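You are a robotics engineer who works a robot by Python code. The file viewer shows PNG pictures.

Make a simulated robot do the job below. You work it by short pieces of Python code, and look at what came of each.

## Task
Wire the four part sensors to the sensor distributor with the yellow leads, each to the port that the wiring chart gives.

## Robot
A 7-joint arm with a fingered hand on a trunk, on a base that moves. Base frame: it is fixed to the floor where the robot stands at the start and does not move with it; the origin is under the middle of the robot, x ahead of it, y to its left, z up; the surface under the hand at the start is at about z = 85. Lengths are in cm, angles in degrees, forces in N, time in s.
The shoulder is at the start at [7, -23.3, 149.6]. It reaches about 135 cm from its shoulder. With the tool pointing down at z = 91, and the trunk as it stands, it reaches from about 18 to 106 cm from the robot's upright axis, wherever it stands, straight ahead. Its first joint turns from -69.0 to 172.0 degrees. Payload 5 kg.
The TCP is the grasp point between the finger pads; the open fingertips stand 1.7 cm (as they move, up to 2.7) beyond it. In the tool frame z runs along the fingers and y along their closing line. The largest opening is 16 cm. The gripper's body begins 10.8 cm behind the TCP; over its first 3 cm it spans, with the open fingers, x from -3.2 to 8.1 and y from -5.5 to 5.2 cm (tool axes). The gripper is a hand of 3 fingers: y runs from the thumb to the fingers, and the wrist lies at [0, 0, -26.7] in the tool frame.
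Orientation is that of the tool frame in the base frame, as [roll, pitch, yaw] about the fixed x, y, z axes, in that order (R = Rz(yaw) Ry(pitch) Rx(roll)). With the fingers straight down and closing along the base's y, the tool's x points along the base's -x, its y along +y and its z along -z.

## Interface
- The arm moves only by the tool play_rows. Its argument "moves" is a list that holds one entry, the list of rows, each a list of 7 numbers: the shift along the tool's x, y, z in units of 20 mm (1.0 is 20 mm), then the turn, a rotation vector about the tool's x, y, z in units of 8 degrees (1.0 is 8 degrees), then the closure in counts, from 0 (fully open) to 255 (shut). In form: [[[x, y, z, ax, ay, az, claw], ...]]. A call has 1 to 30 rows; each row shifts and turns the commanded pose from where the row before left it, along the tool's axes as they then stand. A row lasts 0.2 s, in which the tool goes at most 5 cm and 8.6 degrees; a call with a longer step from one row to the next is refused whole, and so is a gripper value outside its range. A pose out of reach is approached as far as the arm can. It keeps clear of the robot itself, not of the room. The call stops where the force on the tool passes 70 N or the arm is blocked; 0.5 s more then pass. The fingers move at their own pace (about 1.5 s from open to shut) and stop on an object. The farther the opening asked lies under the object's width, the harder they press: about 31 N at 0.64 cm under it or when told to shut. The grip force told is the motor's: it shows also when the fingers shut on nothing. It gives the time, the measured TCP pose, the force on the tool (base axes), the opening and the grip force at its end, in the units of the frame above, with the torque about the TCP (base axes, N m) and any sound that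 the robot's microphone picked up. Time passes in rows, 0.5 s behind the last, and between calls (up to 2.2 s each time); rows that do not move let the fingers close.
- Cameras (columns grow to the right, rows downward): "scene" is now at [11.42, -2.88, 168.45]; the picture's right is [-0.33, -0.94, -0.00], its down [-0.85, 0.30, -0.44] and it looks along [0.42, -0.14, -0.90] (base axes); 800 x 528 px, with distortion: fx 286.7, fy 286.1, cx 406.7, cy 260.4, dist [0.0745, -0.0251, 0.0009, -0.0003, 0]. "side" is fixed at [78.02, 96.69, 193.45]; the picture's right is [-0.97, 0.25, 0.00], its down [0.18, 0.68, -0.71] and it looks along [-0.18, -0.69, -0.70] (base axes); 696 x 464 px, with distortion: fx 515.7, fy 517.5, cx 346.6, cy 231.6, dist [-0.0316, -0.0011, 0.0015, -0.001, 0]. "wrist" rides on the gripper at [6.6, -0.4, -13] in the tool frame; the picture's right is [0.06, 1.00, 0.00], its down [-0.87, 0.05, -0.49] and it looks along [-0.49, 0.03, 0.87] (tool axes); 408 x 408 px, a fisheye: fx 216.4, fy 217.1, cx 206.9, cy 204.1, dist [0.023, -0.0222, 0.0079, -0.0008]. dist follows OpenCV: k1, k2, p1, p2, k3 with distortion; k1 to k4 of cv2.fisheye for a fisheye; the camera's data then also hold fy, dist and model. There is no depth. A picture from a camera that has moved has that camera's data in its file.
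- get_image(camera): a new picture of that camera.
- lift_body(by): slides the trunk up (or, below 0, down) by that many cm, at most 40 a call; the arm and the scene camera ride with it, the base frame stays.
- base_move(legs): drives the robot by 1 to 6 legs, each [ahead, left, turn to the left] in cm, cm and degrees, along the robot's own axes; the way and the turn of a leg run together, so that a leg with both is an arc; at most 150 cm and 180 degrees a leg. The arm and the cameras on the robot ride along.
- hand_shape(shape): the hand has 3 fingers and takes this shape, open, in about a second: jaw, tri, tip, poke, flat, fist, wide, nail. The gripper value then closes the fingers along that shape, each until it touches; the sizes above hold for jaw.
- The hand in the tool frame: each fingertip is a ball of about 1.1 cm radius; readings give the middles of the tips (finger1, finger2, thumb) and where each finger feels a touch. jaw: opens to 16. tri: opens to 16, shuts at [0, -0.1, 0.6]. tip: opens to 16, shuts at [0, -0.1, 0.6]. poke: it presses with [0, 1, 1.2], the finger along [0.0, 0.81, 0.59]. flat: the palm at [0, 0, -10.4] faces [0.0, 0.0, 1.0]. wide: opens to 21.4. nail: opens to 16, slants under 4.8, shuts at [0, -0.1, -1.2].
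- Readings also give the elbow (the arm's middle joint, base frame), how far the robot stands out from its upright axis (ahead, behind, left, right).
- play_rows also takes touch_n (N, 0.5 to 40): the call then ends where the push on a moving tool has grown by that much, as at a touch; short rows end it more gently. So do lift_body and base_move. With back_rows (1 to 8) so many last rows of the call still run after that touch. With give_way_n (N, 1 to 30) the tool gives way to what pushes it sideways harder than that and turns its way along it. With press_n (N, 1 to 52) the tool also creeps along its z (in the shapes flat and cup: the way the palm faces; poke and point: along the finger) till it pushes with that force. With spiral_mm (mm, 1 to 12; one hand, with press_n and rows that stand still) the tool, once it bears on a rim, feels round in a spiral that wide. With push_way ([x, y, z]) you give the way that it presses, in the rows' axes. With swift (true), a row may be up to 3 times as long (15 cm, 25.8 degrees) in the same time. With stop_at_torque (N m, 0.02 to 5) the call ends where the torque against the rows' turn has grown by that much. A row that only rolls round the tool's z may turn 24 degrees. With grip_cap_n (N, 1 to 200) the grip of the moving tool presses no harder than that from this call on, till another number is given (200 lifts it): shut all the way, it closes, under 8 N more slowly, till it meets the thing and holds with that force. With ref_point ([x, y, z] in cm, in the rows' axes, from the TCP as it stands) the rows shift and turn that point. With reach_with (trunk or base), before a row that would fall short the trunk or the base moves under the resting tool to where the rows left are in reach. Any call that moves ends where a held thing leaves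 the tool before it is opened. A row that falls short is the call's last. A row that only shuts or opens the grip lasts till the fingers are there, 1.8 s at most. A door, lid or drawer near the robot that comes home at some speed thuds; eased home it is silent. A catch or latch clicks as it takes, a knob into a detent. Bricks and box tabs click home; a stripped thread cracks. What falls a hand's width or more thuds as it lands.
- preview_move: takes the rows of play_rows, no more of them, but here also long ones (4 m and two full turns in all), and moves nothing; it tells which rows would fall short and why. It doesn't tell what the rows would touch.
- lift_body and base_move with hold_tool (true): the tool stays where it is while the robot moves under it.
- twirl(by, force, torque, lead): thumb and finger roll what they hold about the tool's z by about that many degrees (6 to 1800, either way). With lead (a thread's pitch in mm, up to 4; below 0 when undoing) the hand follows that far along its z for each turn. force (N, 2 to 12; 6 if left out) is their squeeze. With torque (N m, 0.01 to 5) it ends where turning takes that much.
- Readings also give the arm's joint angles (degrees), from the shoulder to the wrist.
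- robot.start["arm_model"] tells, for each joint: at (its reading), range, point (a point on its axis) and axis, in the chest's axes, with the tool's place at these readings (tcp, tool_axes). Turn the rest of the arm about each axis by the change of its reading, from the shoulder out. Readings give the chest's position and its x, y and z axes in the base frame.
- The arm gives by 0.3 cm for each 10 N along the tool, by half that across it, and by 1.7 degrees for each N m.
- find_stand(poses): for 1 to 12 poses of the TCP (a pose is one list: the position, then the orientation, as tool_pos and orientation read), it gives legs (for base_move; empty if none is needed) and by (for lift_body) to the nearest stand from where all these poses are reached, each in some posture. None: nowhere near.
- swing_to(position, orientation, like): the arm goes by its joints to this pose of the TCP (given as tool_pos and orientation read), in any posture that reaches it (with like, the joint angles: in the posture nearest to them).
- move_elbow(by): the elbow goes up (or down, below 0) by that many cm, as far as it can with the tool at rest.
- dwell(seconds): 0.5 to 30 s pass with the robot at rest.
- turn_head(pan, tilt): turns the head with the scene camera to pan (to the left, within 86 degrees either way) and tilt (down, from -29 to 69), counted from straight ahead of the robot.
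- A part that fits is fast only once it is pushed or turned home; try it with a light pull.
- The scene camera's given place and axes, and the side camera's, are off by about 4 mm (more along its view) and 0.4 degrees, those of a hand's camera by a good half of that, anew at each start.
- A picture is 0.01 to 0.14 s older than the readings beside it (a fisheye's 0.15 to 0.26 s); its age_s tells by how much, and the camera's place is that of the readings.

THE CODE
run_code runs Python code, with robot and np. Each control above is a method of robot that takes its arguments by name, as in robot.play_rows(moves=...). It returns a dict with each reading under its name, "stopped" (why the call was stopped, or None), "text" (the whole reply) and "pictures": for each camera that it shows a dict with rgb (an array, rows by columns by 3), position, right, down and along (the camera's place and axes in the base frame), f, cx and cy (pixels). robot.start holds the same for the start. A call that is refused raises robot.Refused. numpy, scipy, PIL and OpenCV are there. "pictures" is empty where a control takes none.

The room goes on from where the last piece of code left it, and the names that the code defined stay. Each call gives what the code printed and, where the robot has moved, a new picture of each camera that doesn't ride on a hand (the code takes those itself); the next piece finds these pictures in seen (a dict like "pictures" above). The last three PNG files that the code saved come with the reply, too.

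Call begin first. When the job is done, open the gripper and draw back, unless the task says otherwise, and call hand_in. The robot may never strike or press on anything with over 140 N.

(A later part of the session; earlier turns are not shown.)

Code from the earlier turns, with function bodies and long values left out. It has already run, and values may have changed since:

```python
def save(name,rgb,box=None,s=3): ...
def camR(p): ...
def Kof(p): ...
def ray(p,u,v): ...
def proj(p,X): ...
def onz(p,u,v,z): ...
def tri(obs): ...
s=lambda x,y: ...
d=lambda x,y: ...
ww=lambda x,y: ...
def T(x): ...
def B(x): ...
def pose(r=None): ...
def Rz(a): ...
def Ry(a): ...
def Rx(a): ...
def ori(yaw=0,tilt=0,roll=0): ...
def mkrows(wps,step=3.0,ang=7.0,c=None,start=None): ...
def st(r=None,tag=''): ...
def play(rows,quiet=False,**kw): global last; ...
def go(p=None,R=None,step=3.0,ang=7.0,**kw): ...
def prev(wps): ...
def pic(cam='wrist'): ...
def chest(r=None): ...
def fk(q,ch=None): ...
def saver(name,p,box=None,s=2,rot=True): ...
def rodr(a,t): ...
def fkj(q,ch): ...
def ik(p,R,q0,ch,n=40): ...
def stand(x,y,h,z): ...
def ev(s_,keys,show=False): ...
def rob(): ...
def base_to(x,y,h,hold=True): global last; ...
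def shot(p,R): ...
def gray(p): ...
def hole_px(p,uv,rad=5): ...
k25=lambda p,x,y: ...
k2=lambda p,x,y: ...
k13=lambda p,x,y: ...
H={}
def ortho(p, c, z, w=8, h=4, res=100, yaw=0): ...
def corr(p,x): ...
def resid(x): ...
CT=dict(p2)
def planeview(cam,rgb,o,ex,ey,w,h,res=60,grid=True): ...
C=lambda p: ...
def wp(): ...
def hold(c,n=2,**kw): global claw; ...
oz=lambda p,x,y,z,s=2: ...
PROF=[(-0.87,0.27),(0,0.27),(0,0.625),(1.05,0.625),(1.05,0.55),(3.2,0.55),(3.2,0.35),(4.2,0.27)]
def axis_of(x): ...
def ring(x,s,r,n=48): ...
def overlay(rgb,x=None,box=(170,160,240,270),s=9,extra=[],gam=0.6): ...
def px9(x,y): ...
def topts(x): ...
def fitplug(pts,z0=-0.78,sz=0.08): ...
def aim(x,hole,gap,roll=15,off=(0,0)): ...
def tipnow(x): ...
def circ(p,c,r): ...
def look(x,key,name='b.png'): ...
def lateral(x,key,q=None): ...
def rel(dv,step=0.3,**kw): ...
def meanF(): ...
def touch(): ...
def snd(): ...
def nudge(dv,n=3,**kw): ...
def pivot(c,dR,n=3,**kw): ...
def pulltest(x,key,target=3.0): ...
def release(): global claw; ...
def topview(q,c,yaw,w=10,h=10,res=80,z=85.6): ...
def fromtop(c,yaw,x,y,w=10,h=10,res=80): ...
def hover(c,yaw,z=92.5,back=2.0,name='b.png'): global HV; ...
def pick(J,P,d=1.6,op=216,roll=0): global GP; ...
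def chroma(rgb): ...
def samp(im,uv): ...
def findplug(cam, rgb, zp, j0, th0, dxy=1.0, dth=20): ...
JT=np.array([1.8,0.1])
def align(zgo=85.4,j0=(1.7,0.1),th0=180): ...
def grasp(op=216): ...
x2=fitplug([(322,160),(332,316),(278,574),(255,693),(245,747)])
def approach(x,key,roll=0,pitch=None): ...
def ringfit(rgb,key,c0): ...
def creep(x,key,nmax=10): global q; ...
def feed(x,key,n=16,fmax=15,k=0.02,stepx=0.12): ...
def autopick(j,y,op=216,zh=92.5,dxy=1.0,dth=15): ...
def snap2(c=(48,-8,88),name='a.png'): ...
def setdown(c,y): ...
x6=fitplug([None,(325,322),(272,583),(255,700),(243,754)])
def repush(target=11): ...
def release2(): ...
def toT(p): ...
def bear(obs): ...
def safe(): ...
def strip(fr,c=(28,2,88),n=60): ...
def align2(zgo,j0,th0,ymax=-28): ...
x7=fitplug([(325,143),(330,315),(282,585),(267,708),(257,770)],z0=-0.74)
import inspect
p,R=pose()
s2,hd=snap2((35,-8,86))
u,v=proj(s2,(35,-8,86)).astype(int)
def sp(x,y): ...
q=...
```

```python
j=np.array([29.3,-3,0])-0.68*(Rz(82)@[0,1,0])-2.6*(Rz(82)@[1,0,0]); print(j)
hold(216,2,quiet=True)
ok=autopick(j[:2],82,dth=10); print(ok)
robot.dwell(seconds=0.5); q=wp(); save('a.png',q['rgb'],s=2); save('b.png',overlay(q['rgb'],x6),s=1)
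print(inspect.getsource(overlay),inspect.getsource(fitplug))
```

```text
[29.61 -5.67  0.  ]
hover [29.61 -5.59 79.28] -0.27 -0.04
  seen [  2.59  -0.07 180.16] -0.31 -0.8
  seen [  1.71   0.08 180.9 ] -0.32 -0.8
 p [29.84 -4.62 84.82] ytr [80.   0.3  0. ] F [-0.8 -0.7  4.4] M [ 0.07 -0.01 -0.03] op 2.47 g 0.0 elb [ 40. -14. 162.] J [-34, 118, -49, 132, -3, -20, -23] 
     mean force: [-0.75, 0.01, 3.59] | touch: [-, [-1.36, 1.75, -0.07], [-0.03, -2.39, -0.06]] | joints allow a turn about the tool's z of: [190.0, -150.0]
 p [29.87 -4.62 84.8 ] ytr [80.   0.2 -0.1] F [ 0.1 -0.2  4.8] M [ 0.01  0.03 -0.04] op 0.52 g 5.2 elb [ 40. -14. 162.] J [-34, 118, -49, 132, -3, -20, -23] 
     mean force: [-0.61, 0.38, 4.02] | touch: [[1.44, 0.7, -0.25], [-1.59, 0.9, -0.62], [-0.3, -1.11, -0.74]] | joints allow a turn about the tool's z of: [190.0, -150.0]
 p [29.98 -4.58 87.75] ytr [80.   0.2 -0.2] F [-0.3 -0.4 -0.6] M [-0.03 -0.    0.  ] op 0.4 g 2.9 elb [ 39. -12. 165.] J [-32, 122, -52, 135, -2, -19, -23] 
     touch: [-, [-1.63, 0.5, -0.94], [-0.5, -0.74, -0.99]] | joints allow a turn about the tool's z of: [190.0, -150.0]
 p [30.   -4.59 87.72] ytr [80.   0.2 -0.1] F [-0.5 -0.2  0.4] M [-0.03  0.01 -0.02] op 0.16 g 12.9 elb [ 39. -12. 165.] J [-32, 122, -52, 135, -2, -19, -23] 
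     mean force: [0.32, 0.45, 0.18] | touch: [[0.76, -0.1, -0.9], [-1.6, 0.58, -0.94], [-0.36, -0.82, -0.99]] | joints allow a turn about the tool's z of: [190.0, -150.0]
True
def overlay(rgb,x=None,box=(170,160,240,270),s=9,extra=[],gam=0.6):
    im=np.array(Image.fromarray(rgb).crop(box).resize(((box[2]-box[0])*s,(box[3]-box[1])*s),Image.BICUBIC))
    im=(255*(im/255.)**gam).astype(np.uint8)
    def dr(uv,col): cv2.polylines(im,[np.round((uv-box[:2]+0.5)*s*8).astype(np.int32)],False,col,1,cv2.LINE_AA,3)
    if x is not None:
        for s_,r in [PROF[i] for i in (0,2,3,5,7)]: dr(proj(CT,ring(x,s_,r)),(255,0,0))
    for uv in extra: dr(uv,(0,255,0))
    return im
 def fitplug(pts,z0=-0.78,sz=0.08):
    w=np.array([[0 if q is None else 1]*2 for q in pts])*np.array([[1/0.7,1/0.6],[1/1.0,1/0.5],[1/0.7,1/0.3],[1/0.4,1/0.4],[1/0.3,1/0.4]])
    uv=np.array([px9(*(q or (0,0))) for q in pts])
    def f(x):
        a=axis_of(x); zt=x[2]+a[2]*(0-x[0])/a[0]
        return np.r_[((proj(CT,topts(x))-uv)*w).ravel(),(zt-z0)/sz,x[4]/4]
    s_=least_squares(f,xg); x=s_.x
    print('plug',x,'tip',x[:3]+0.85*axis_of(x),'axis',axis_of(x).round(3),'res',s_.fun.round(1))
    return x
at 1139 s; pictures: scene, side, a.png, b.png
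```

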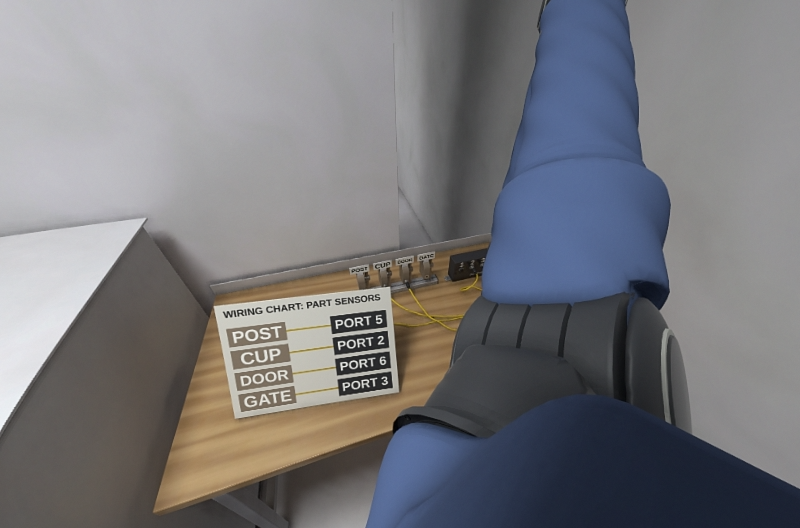

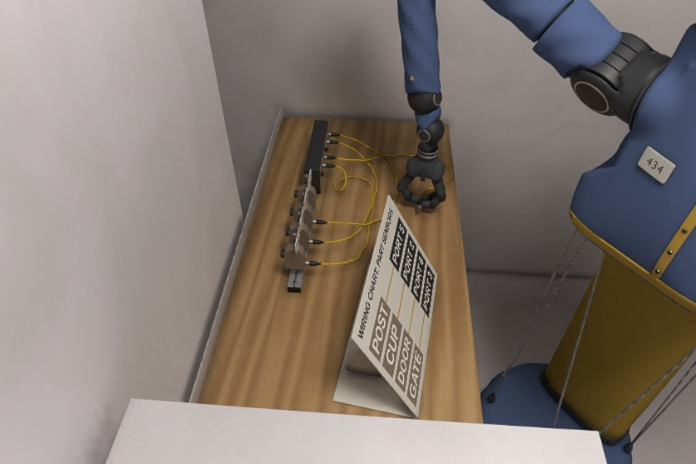

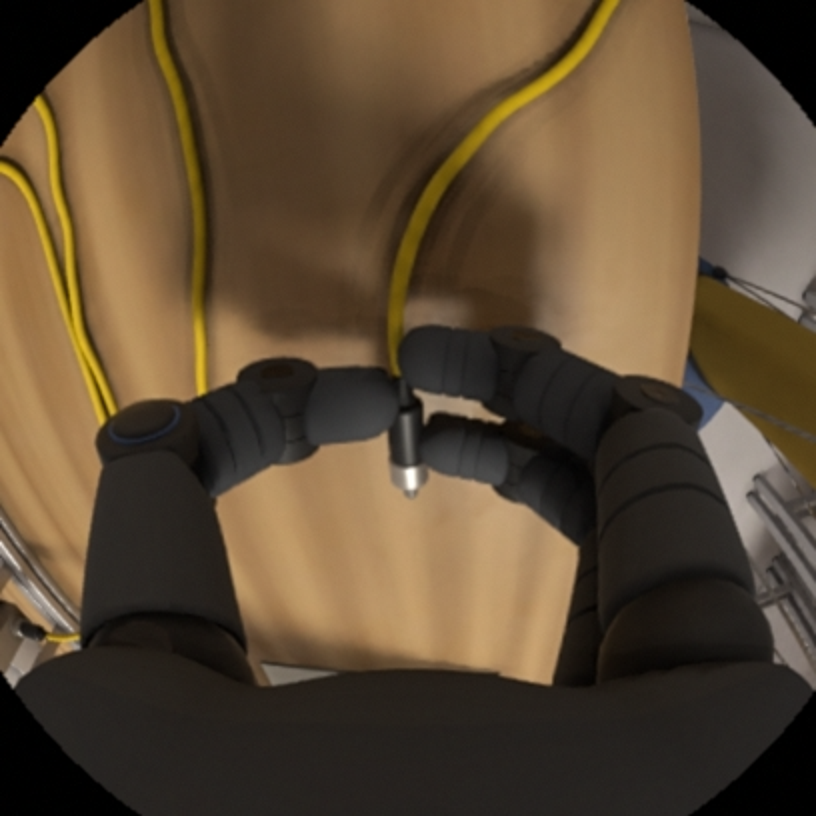

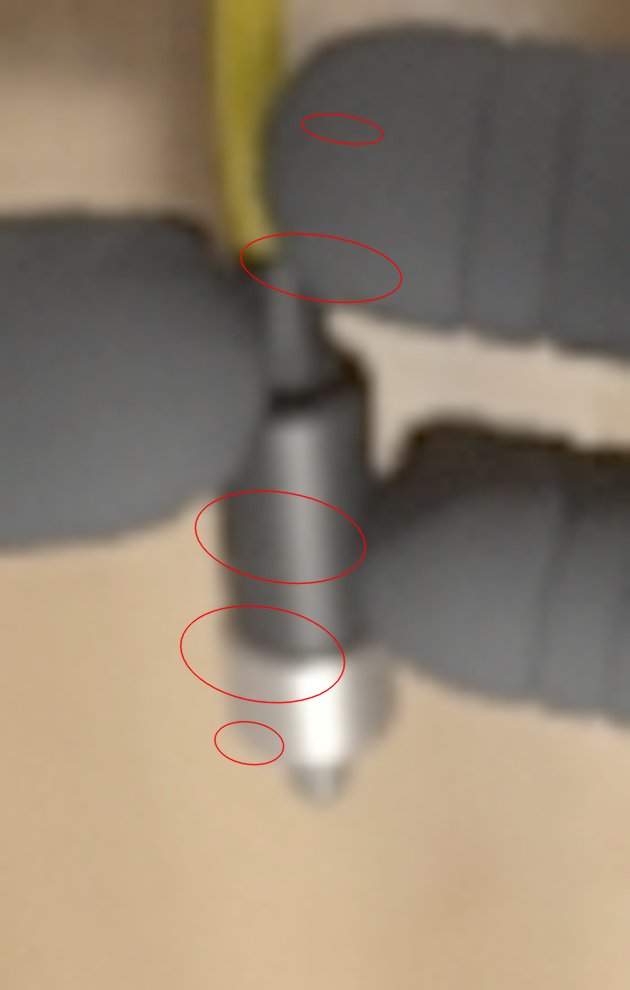

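```python
print(JT,PROF,x2,x6,x7)
x8=fitplug([None,(300,420),(315,660),(322,765),(324,800)])
save('b.png',overlay(q['rgb'],x8),s=1)
```

```text
[1.8 0.1] [(-0.87, 0.27), (0, 0.27), (0, 0.625), (1.05, 0.625), (1.05, 0.55), (3.2, 0.55), (3.2, 0.35), (4.2, 0.27)] [-2.27 -0.11 -0.75  4.11  0.39] [-2.3  -0.1  -0.82  4.5  -1.5 ] [-2.29 -0.03 -0.96  2.88 -4.12]
plug [-3.01  0.36 -0.59 -5.98  4.08] tip [-3.85  0.45 -0.53] axis [-0.99  0.1   0.07] res [ 0.   0.   0.1  1.5 -0.  -1.7 -0.1 -0.7  0.1  1.7 -0.3  1. ]
at 1139 s; pictures: b.png
```

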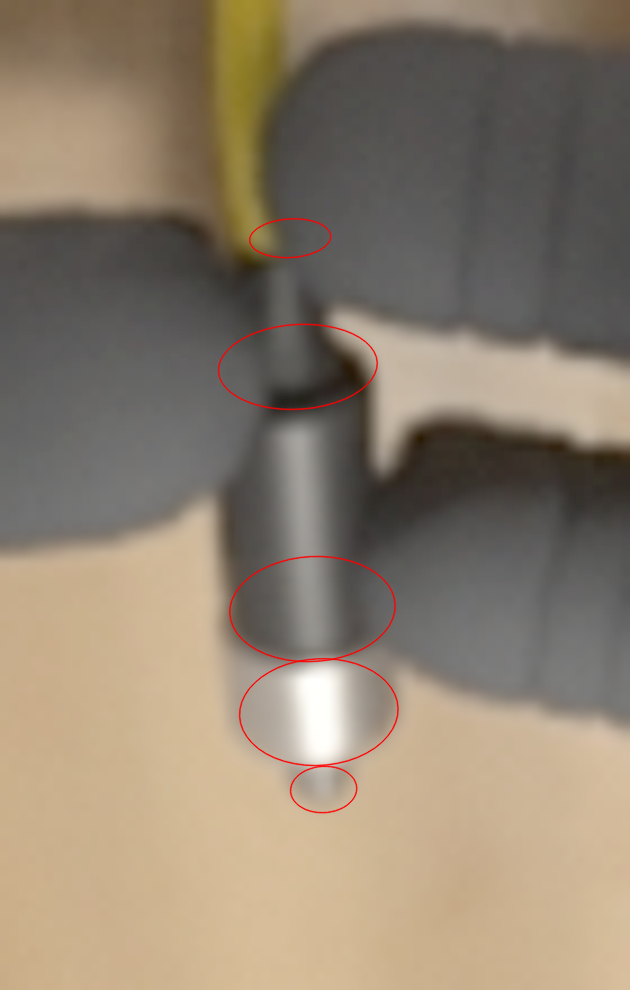

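```python
_src=inspect.getsource(findplug).replace("s0=ss[i]\n","s0=ss[i]\n    if abs(s0)>0.45: print('   (s0 ignored',round(s0,2),')'); s0=0.0\n")
exec(_src)
go([30,-4.6,85.0],ori(80,0),step=0.4,touch_n=2.5)
hold(255,6,press_n=2,grip_cap_n=5,quiet=True)
hold(216,4)
rel([0,0,0.6],quiet=True); robot.dwell(seconds=1)
q=wp(); p,R=pose()
print(findplug(CT,q['rgb'],p[2]-85.6,(1.0,0.1),180))
save('a.png',q['rgb'],s=2); save('b.png',overlay(q['rgb'],None),s=1)
```

```text
p [29.84 -4.73 85.08] ytr [80.  -0.3  0. ] F [0.3 0.1 0.7] M [-0.03  0.03 -0.02] op 0.1 g 13.0 elb [ 40. -14. 162.] J [-35, 118, -48, 133, -4, -20, -22] 
     touch: [[0.78, -0.13, -0.8], [-1.56, 0.58, -0.91], [-0.44, -0.8, -0.99]] | joints allow a turn about the tool's z of: [190.0, -150.0]
 p [29.97 -4.68 84.93] ytr [80.  -0.3  0. ] F [ 0.9 -0.   0.8] M [-0.    0.03 -0.05] op 2.49 g 0.0 elb [ 40. -14. 162.] J [-35, 118, -48, 132, -4, -20, -22] 
     mean force: [-0.2, 0.0, 0.53] | joints allow a turn about the tool's z of: [190.0, -150.0]
(array([  0.7 ,   0.53, 194.49]), np.float64(-0.317472904920578), np.float64(-0.03999999999999937))
at 1145 s; pictures: scene, side, a.png, b.png
```

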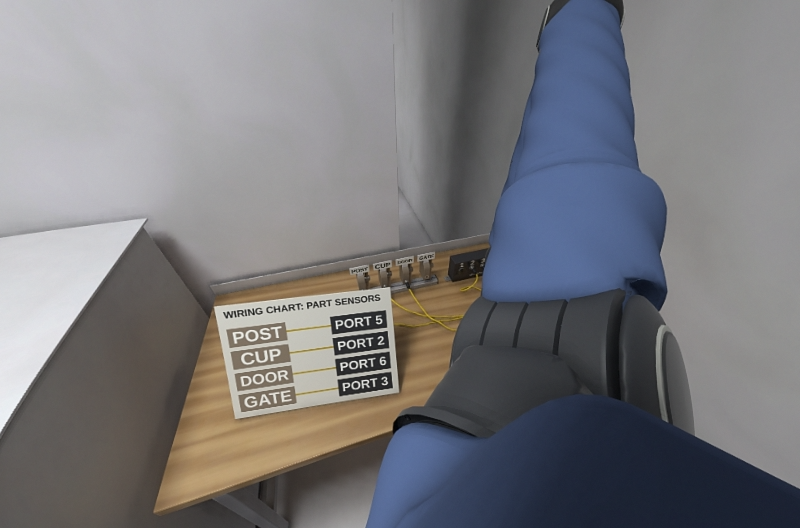

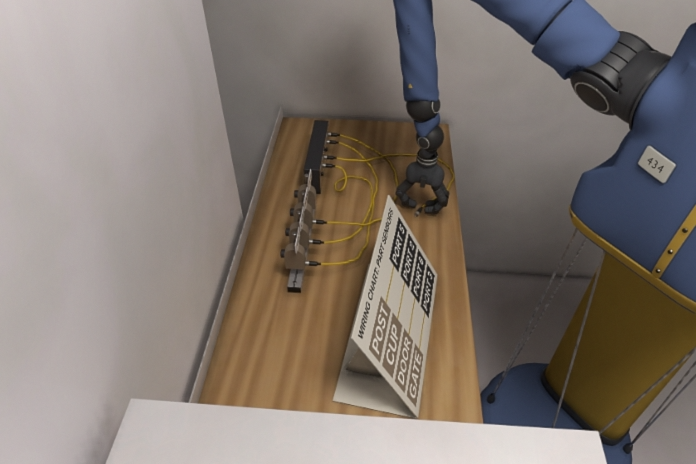

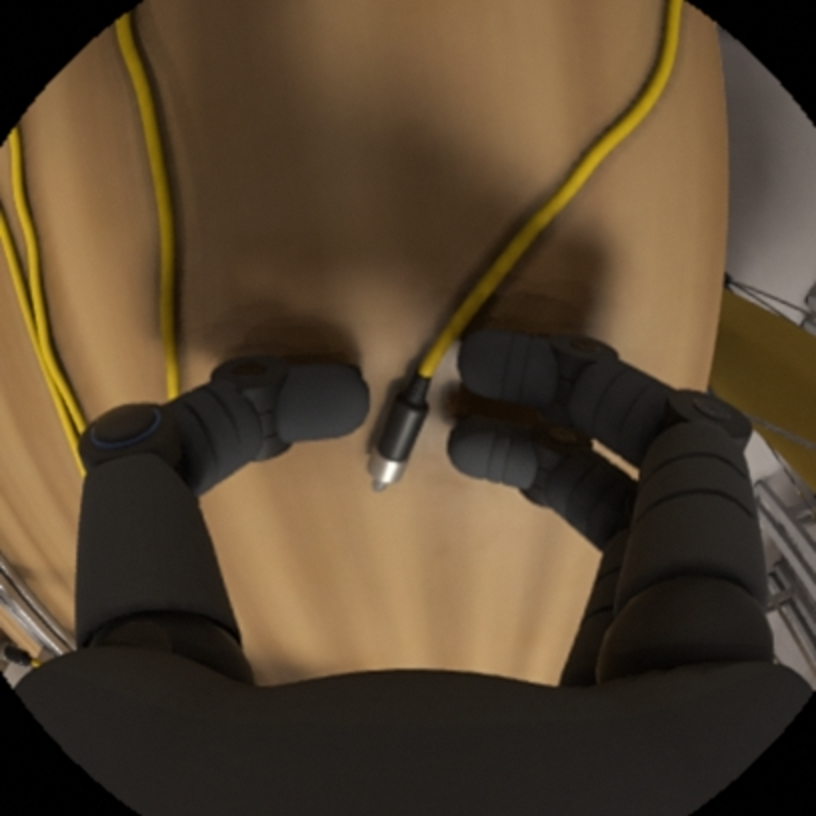

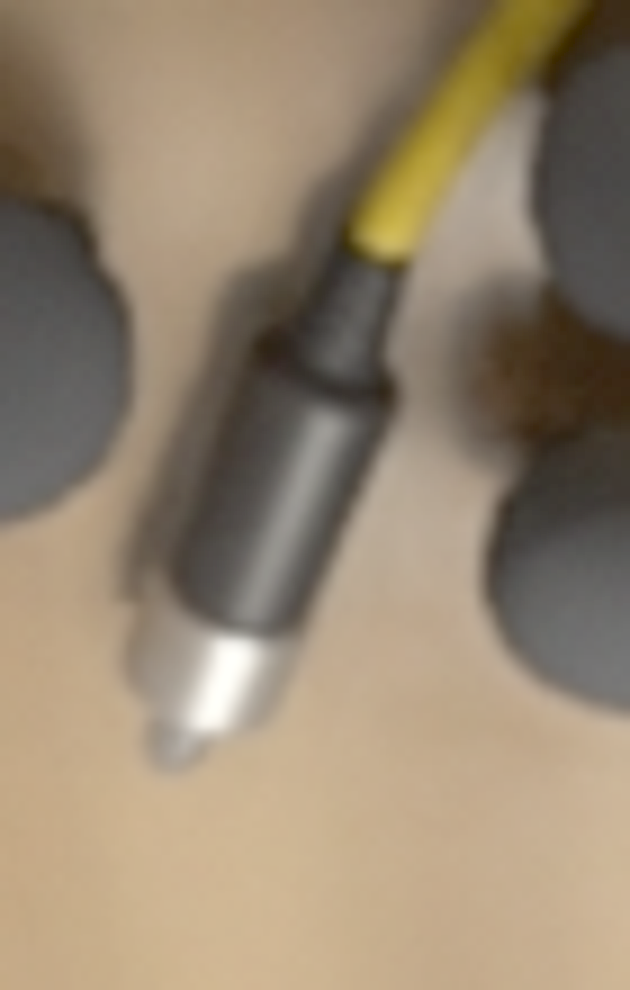

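```python
align(85.5,j0=(0.7,0.5),th0=194)
for i in range(3):
    v,sc=align(85.4)
    if abs(v[:2]-JT).max()<0.13: break
robot.dwell(seconds=0.5); q=wp(); st()
save('a.png',q['rgb'],s=2)
```

```text
seen [  0.7    0.53 194.33] -0.31 -0.04
  seen [  1.84   0.33 184.02] -0.36 -0.06
  seen [  1.82   0.13 181.09] -0.36 -0.04
 p [29.98 -3.55 85.25] ytr [63.7 -0.3 -0.3] F [ 0.2 -0.3 -0.2] M [-0.02  0.03  0.  ] op 2.49 g 0.1 elb [ 39. -14. 162.] J [-34, 118, -47, 133, -6, -21, -5] 
     joints allow a turn about the tool's z of: [180.0, -170.0]
at 1150 s; pictures: scene, side, a.png
```

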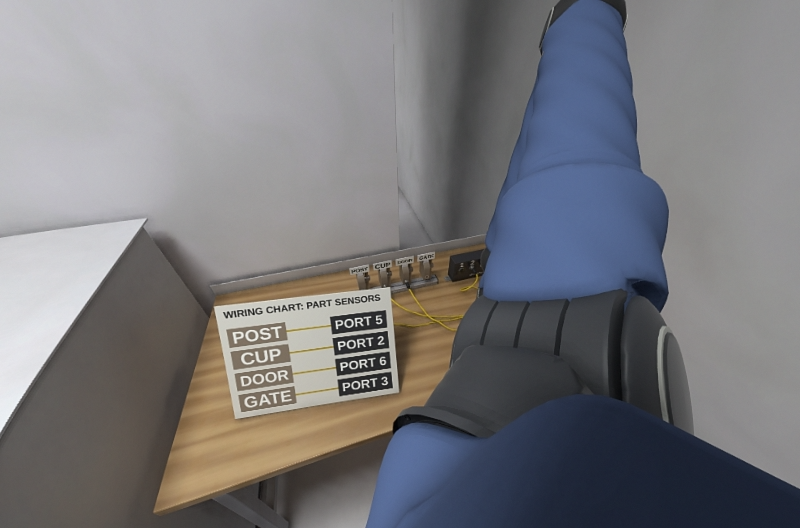

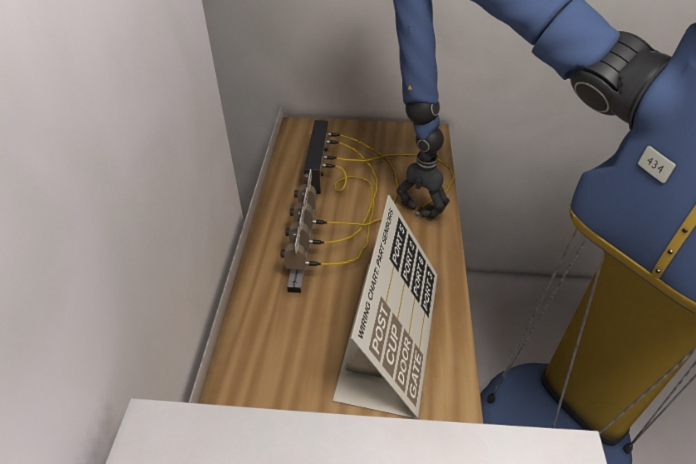

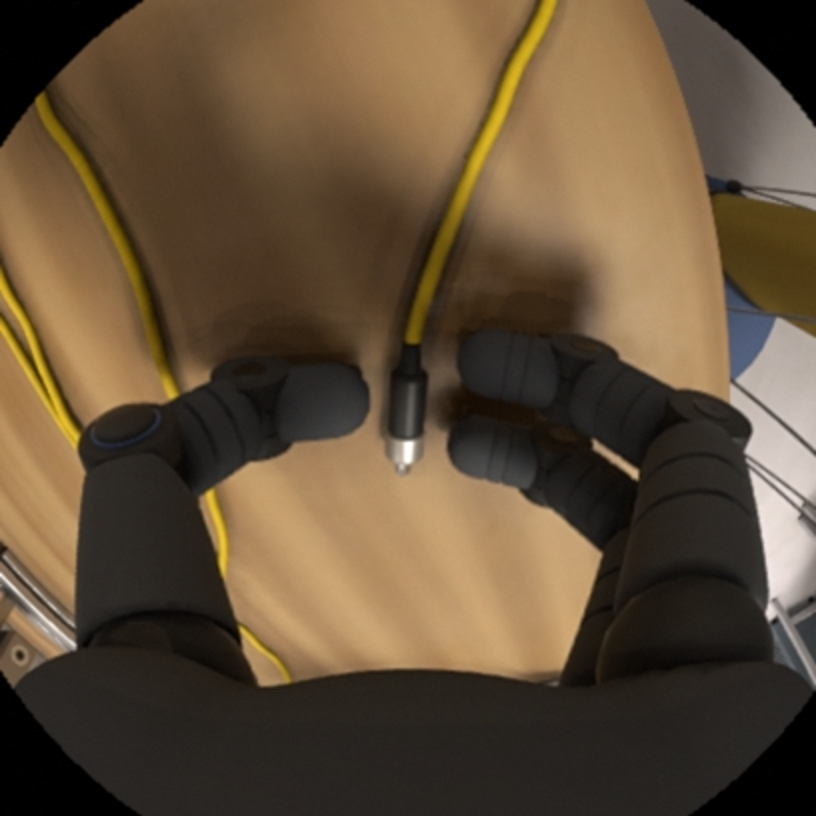

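```python
ok=grasp(216); print(ok,touch())
robot.dwell(seconds=0.5); q=wp(); save('a.png',q['rgb'],s=2); save('b.png',overlay(q['rgb'],x6),s=1)
```

```text
p [30.02 -3.6  84.87] ytr [63.7 -0.3 -0.3] F [-0.8  0.3  3.9] M [ 0.07 -0.01  0.03] op 2.46 g 0.1 elb [ 40. -14. 162.] J [-34, 117, -47, 133, -6, -21, -5] 
     mean force: [-0.84, 0.17, 4.04] | touch: [-, [-1.65, 1.83, -0.13], -] | joints allow a turn about the tool's z of: [180.0, -170.0]
 p [30.03 -3.64 84.82] ytr [63.7 -0.4 -0.2] F [-0.4 -0.1  3.6] M [-0.01 -0.04 -0.01] op 0.69 g 5.5 elb [ 39. -14. 161.] J [-34, 117, -47, 133, -6, -21, -5] 
     mean force: [-0.41, 0.35, 3.89] | touch: [[1.53, 0.73, -0.6], [-1.58, 0.66, -0.85], [-0.16, -0.84, -0.81]] | joints allow a turn about the tool's z of: [180.0, -170.0]
 p [29.74 -3.7  87.8 ] ytr [63.7 -0.4 -0.2] F [-0.3 -0.1  0.4] M [ 0.02  0.01 -0.02] op 0.68 g 4.9 elb [ 39. -13. 165.] J [-32, 121, -50, 135, -5, -20, -5] 
     touch: [[1.46, 0.37, -0.84], [-1.62, 0.42, -0.99], [-0.16, -0.66, -0.91]] | joints allow a turn about the tool's z of: [180.0, -170.0]
 p [29.75 -3.71 87.76] ytr [63.7 -0.3 -0.4] F [-0.4 -0.4  0.2] M [-0.   -0.02 -0.04] op 0.34 g 17.8 elb [ 39. -13. 165.] J [-32, 121, -50, 135, -5, -20, -5] 
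     mean force: [0.03, -0.03, -0.32] | touch: [[1.5, 0.29, -0.82], [-1.54, 0.43, -1.04], [-0.05, -0.72, -1.0]] | joints allow a turn about the tool's z of: [180.0, -170.0]
True [[1.5, 0.29, -0.82], [-1.54, 0.43, -1.04], [-0.05, -0.72, -1.0]]
at 1160 s; pictures: scene, side, a.png, b.png
```

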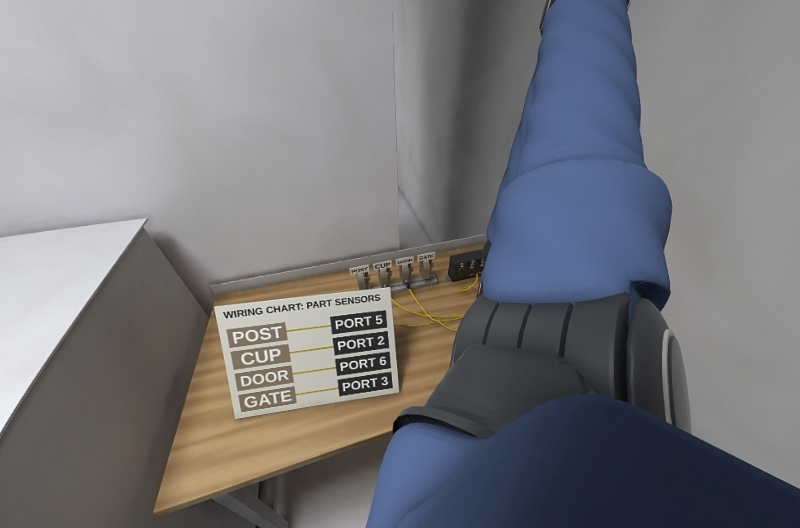

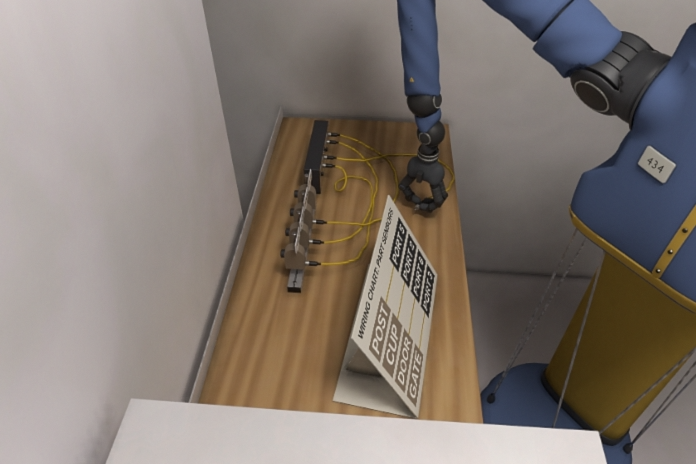

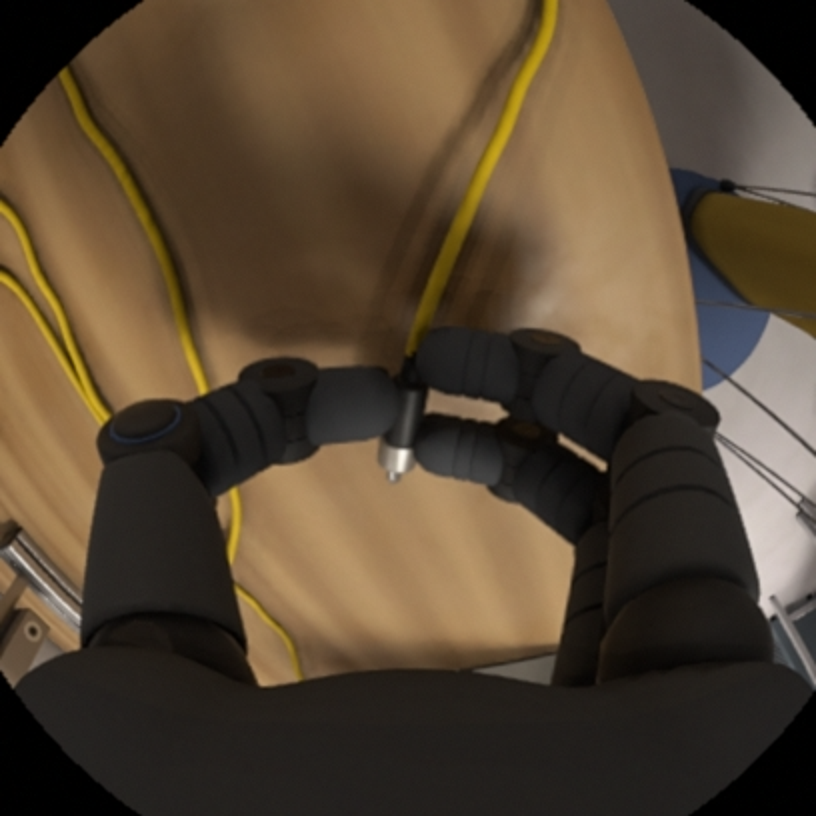

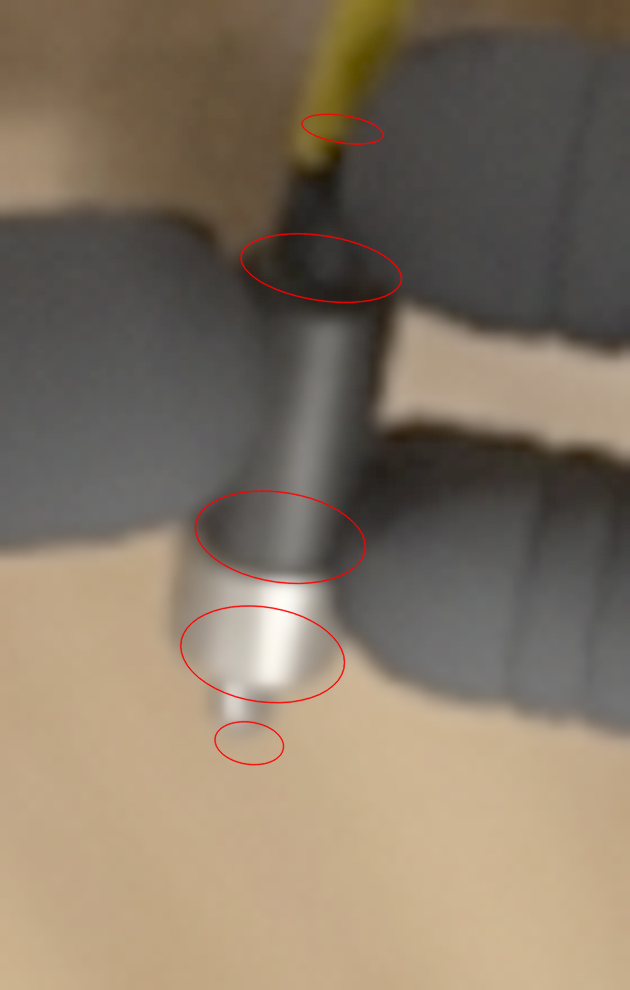

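```python
H['GATE']=np.array([61.2,1.8,91.2])
p,R=pose()
r=prev([([31,-3,96],ori(60,0)),([42,-1,97],ori(30,0)),([51,1.8,95],ori(4.5,0,8)),aim(x6,H['GATE'],3.0,roll=12),aim(x6,H['GATE'],-1.2,roll=12)])
go([31,-3,96],ori(60,0),step=1.2,ang=4,touch_n=4)
if safe(): go([42,-1,97],ori(30,0),step=1.2,ang=4,touch_n=4)
if safe(): go([51,1.8,95],ori(4.5,0,8),step=1.2,ang=4,touch_n=4)
robot.dwell(seconds=0.5); q=wp(); save('a.png',q['rgb'],s=2); save('b.png',overlay(q['rgb'],x6),s=1)
```

```text
every row is in reach
fingertips at the last pose, as now bent (base frame): [[55.6, -15.8, 91.8], [58.5, -16.6, 91.7], [56.5, -18.7, 91.3]]
 p [31.18 -3.1  95.76] ytr [59.8 -0.2  0.1] F [-0.7 -0.3  0. ] M [ 0.01 -0.02  0.  ] op 0.37 g 18.4 elb [ 36.  -8. 174.] J [-25, 132, -55, 139, -2, -13, 1] 
     touch: [[1.47, 0.3, -0.78], [-1.63, 0.43, -1.07], [-0.1, -0.69, -1.0]] | joints allow a turn about the tool's z of: [170.0, -170.0]
 p [42.02 -0.89 97.04] ytr [30.4 -0.   0.4] F [-0.6 -0.1  1.1] M [-0.02 -0.05  0.  ] op 0.37 g 17.9 elb [ 37.  -5. 176.] J [-26, 134, -45, 130, -8, -1, 37] 
     touch: [[1.54, 0.25, -0.83], [-1.61, 0.36, -1.03], [-0.09, -0.71, -1.01]] | joints allow a turn about the tool's z of: [140.0, -210.0]
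 p [51.07  1.98 95.12] ytr [4.2 0.3 8. ] F [0.3 0.6 0.4] M [-0.01 -0.   -0.03] op 0.37 g 17.9 elb [ 37. -10. 172.] J [-24, 127, -40, 119, -10, 9, 62] 
     touch: [[1.47, 0.27, -0.81], [-1.6, 0.49, -0.97], [-0.16, -0.64, -1.01]] | joints allow a turn about the tool's z of: [120.0, -240.0]
at 1173 s; pictures: scene, side, a.png, b.png
```

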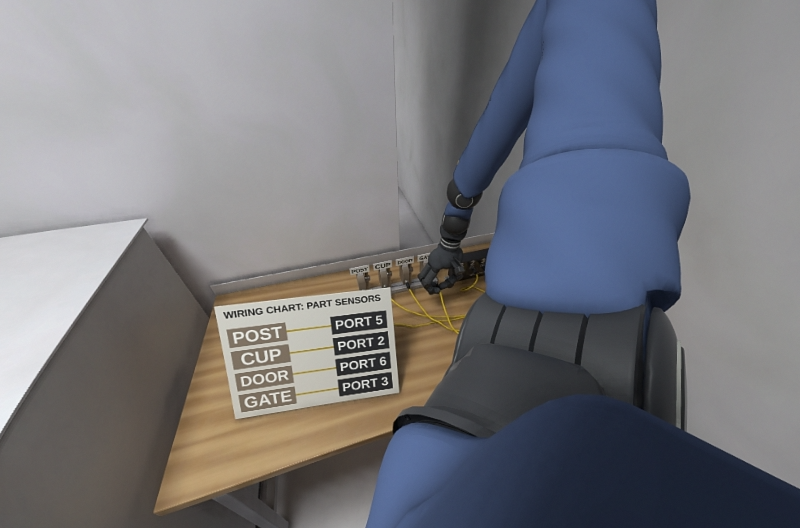

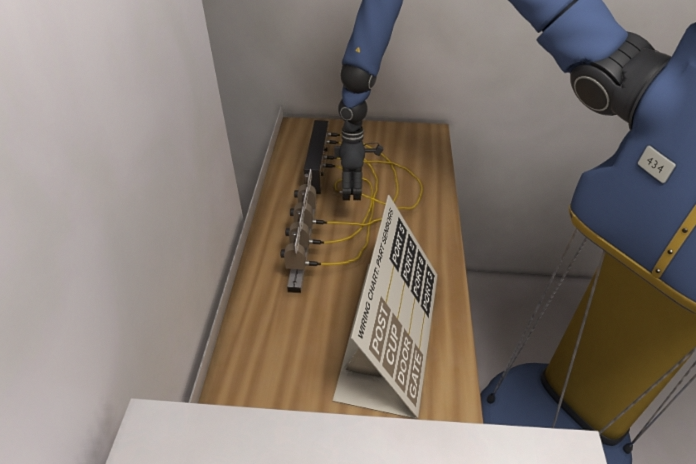

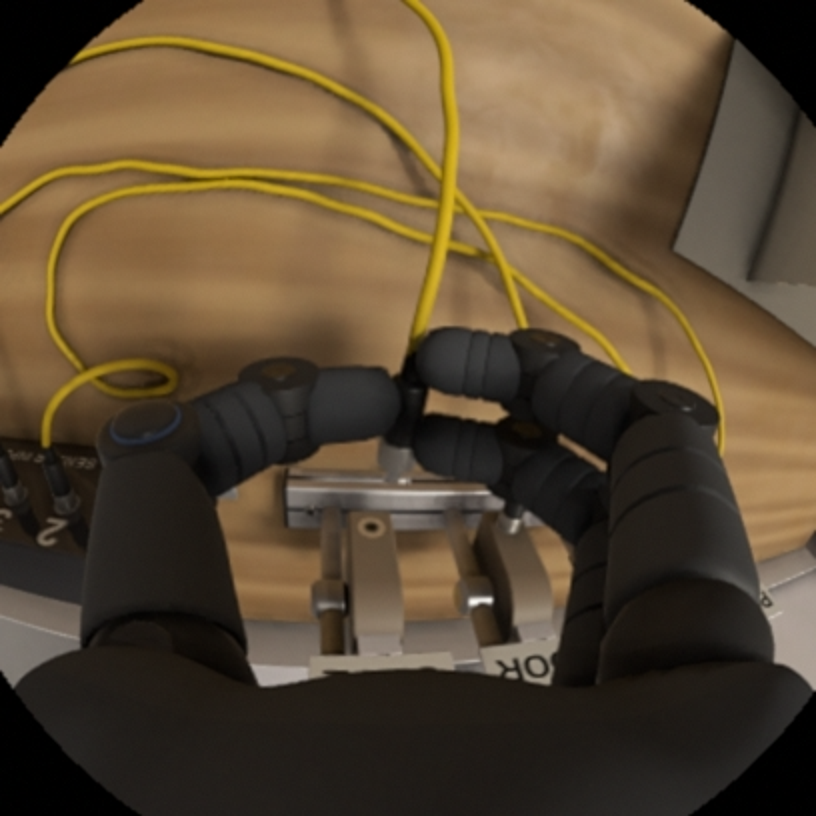

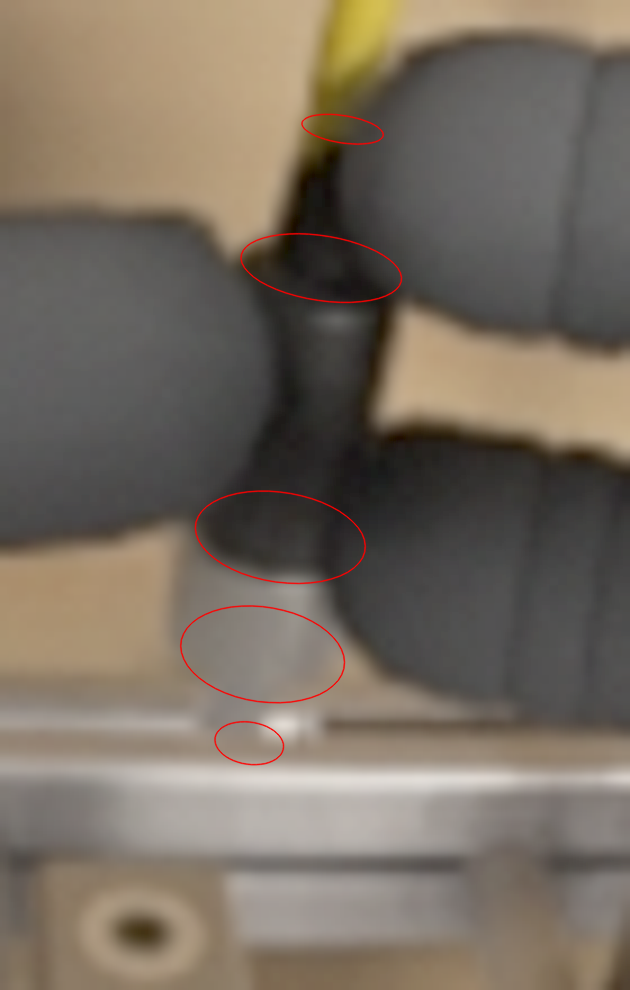

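```python
x9=fitplug([None,(322,316),(272,573),(251,688),(239,735)])
print(x7,x6)
save('b.png',overlay(q['rgb'],x9),s=1)
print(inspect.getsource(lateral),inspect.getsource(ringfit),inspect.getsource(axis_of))
```

```text
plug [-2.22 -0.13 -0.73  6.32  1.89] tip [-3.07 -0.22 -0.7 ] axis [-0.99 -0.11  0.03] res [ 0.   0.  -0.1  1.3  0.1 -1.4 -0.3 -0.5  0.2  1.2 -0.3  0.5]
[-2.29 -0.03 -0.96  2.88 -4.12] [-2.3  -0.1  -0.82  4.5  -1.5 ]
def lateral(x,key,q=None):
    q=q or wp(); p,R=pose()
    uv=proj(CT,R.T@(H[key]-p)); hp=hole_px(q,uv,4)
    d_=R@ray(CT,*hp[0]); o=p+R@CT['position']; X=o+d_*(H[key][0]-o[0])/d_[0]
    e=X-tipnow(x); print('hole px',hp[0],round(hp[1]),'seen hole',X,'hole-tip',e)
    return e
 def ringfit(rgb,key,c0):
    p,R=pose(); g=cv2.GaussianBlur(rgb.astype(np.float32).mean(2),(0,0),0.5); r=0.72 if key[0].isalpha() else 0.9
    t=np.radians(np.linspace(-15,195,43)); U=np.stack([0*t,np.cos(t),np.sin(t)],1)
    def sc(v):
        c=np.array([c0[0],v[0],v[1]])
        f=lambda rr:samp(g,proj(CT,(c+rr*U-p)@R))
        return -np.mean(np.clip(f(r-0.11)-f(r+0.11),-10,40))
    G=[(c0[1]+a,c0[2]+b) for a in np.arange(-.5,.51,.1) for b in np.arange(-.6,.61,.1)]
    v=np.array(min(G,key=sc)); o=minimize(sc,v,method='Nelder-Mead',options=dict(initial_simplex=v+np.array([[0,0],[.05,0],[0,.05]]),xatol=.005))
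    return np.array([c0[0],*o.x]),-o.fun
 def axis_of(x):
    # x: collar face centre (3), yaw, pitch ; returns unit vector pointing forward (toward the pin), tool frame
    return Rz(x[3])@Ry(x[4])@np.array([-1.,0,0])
at 1173 s; pictures: b.png
```

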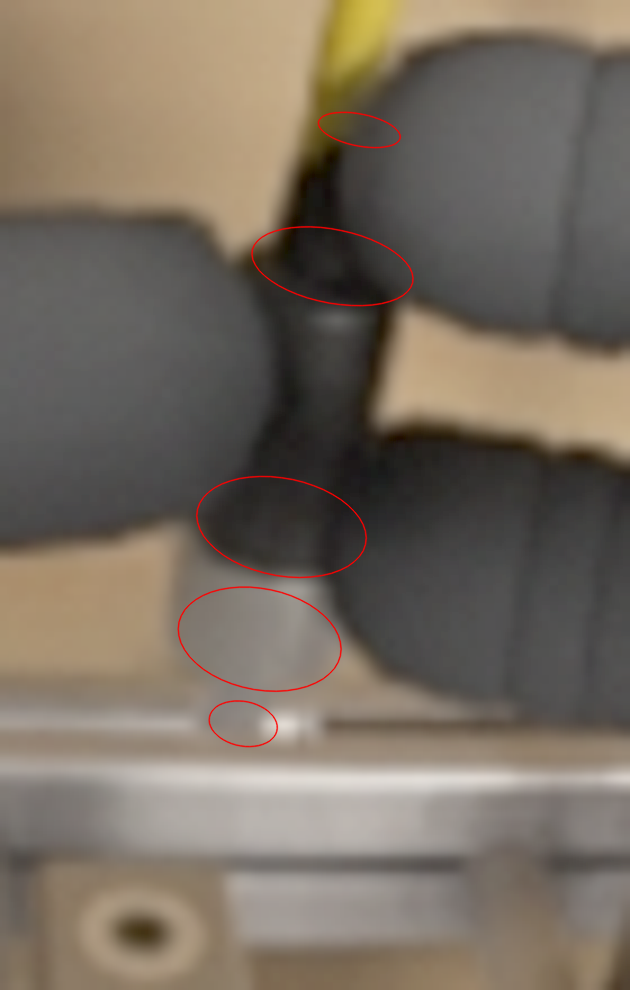

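```python
tip=x9[:3]+0.85*axis_of(x9)
x9=np.array([0,0,0,5.0,1.0]); x9[:3]=tip+[0,0,-0.03]-0.85*axis_of(x9); print(x9)
go(*aim(x9,H['GATE'],3.0,roll=12),step=0.8,ang=3,touch_n=4)
if safe():
    e,q=approach(x9,'GATE',12,0.5)
    st()
    save('a.png',q['rgb'],s=2); save('b.png',overlay(q['rgb'],x9),s=1)
```

```text
[-2.22 -0.15 -0.75  5.    1.  ]
 p [55.1   1.65 90.64] ytr [ 4.4  2.2 11.6] F [-0.7  0.2 -0.7] M [-0.    0.01  0.04] op 0.37 g 17.9 elb [ 38. -13. 166.] J [-28, 121, -37, 112, -8, 10, 58] 
     touch: [[1.49, 0.36, -0.74], [-1.56, 0.43, -0.97], [-0.13, -0.7, -1.05]] | joints allow a turn about the tool's z of: [120.0, -250.0]
hole px [194.19 255.68] 26 seen hole [61.2   1.9  91.18] hole-tip [ 1.55  0.02 -0.02]
hole px [193.47 247.65] 20 seen hole [61.2   1.81 91.02] hole-tip [ 0.79 -0.11 -0.08]
 p [57.33  2.03 90.37] ytr [ 5.   1.1 12. ] F [ 0.3 -0.5 -0.8] M [-0.03  0.02 -0.03] op 0.37 g 18.1 elb [ 39. -12. 165.] J [-31, 120, -33, 108, -9, 14, 58] 
     touch: [[1.52, 0.33, -0.83], [-1.65, 0.42, -0.94], [-0.11, -0.72, -1.01]] | joints allow a turn about the tool's z of: [120.0, -250.0]
at 1180 s; pictures: scene, side, a.png, b.png
```

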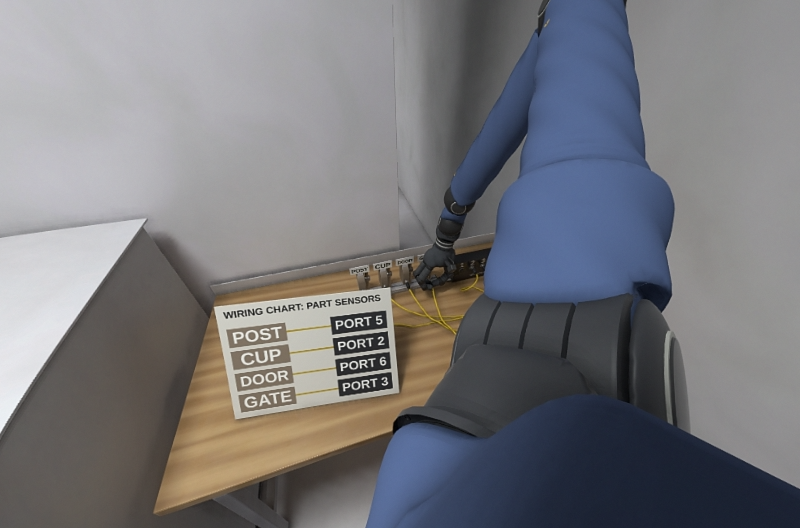

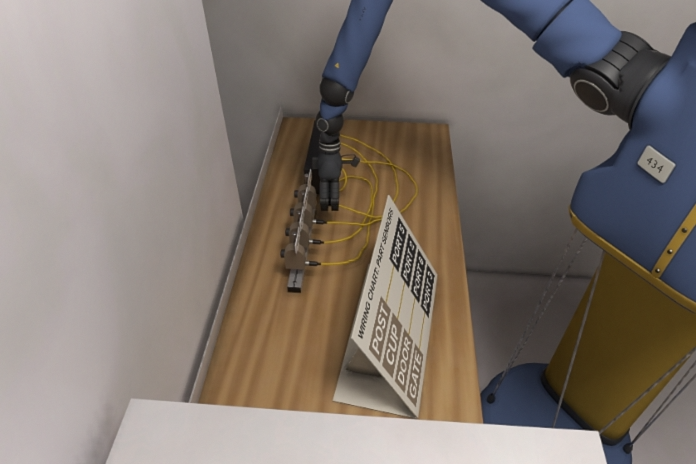

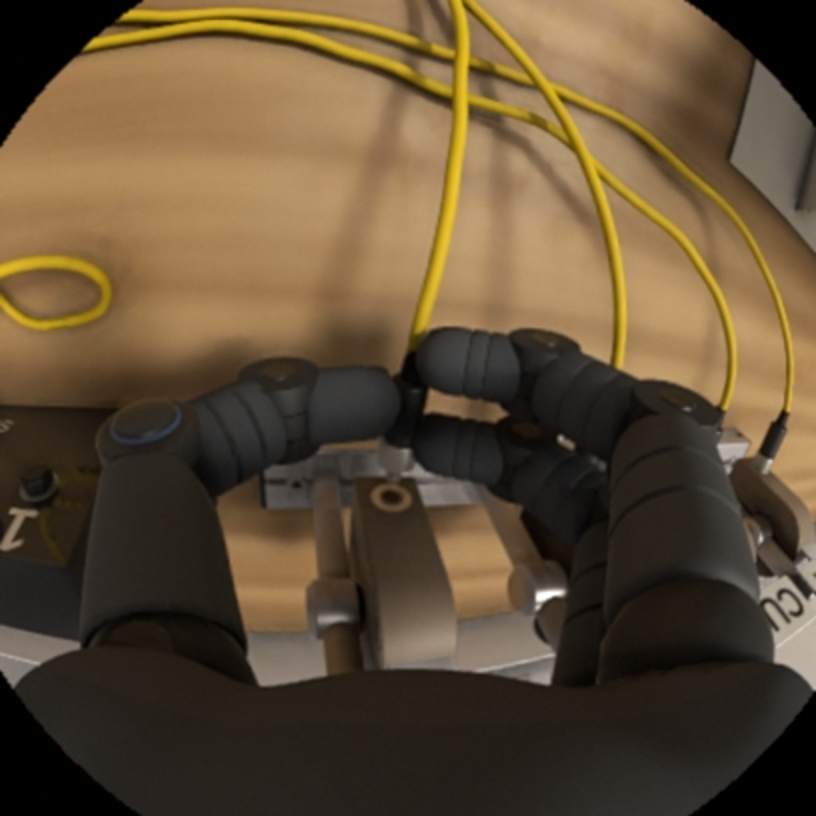

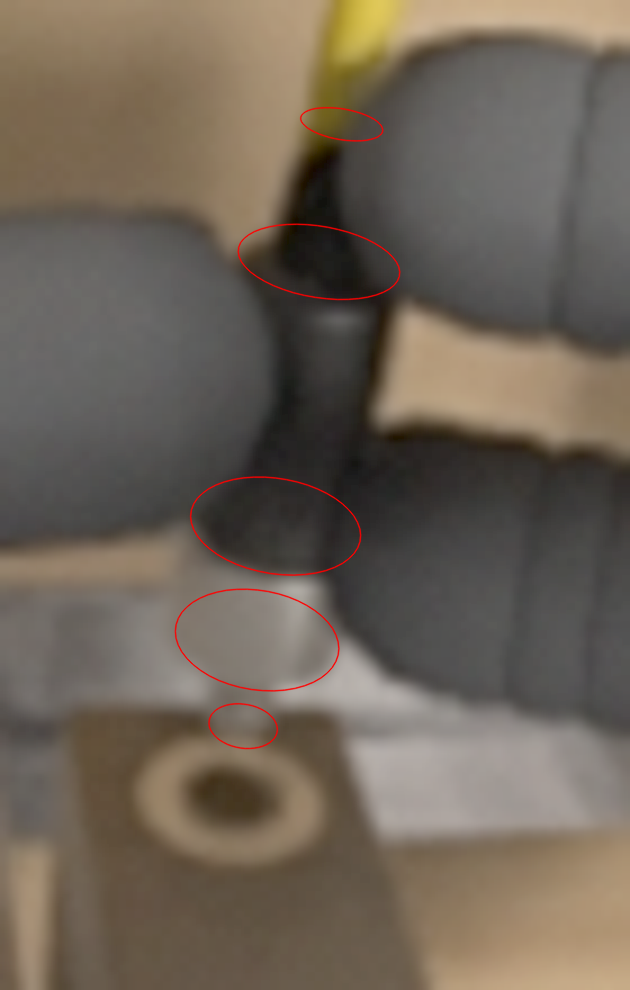

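```python
e=creep(x9,'GATE'); st()
save('a.png',q['rgb'],s=2); save('b.png',overlay(q['rgb'],x9),s=1)
```

```text
0 ring [61.2   1.88 91.18] 34 e [ 0.79 -0.05  0.08] F [ 0.29 -0.54 -0.8 ]
1 ring [61.2   1.84 91.3 ] 35 e [ 0.6  -0.04  0.1 ] F [ 0.1  -0.07  0.06]
2 ring [61.2   1.89 91.25] 33 e [ 0.43 -0.03  0.1 ] F [-0.15  0.01  0.2 ]
3 ring [61.2   1.85 91.11] 31 e [ 0.34  0.01 -0.03] F [-0.59  0.11 -0.3 ]
4 ring [61.2   1.76 91.28] 30 e [ 0.09 -0.01  0.15] F [-0.34 -0.44 -0.38]
5 ring [61.2   1.94 91.19] 33 e [ 0.08 -0.05 -0.07] F [ 0.25 -0.06 -0.36]
6 ring [61.2   1.93 91.23] 32 e [ 0.1   0.06 -0.11] F [-0.35  0.46 -0.05]
7 ring [61.2   1.92 91.25] 34 e [ 0.07  0.04 -0.04] F [-1.02  0.39  0.76]
8 ring [61.2   1.89 91.16] 33 e [-0.04  0.05 -0.01] F [-2.29  0.39 -0.04]
 p [58.17  1.95 90.44] ytr [ 5.   1.1 12. ] F [-2.4  0.5  0.2] M [-0.03 -0.05  0.04] op 0.31 g 17.9 elb [ 39. -12. 165.] J [-31, 120, -33, 107, -10, 15, 58] 
     mean force: [-2.05, 1.1, -0.04] | touch: [[1.41, 0.28, -0.6], [-1.69, 0.36, -0.94], [-0.25, -0.63, -0.85]] | joints allow a turn about the tool's z of: [120.0, -250.0]
at 1190 s; pictures: scene, side, a.png, b.png
```

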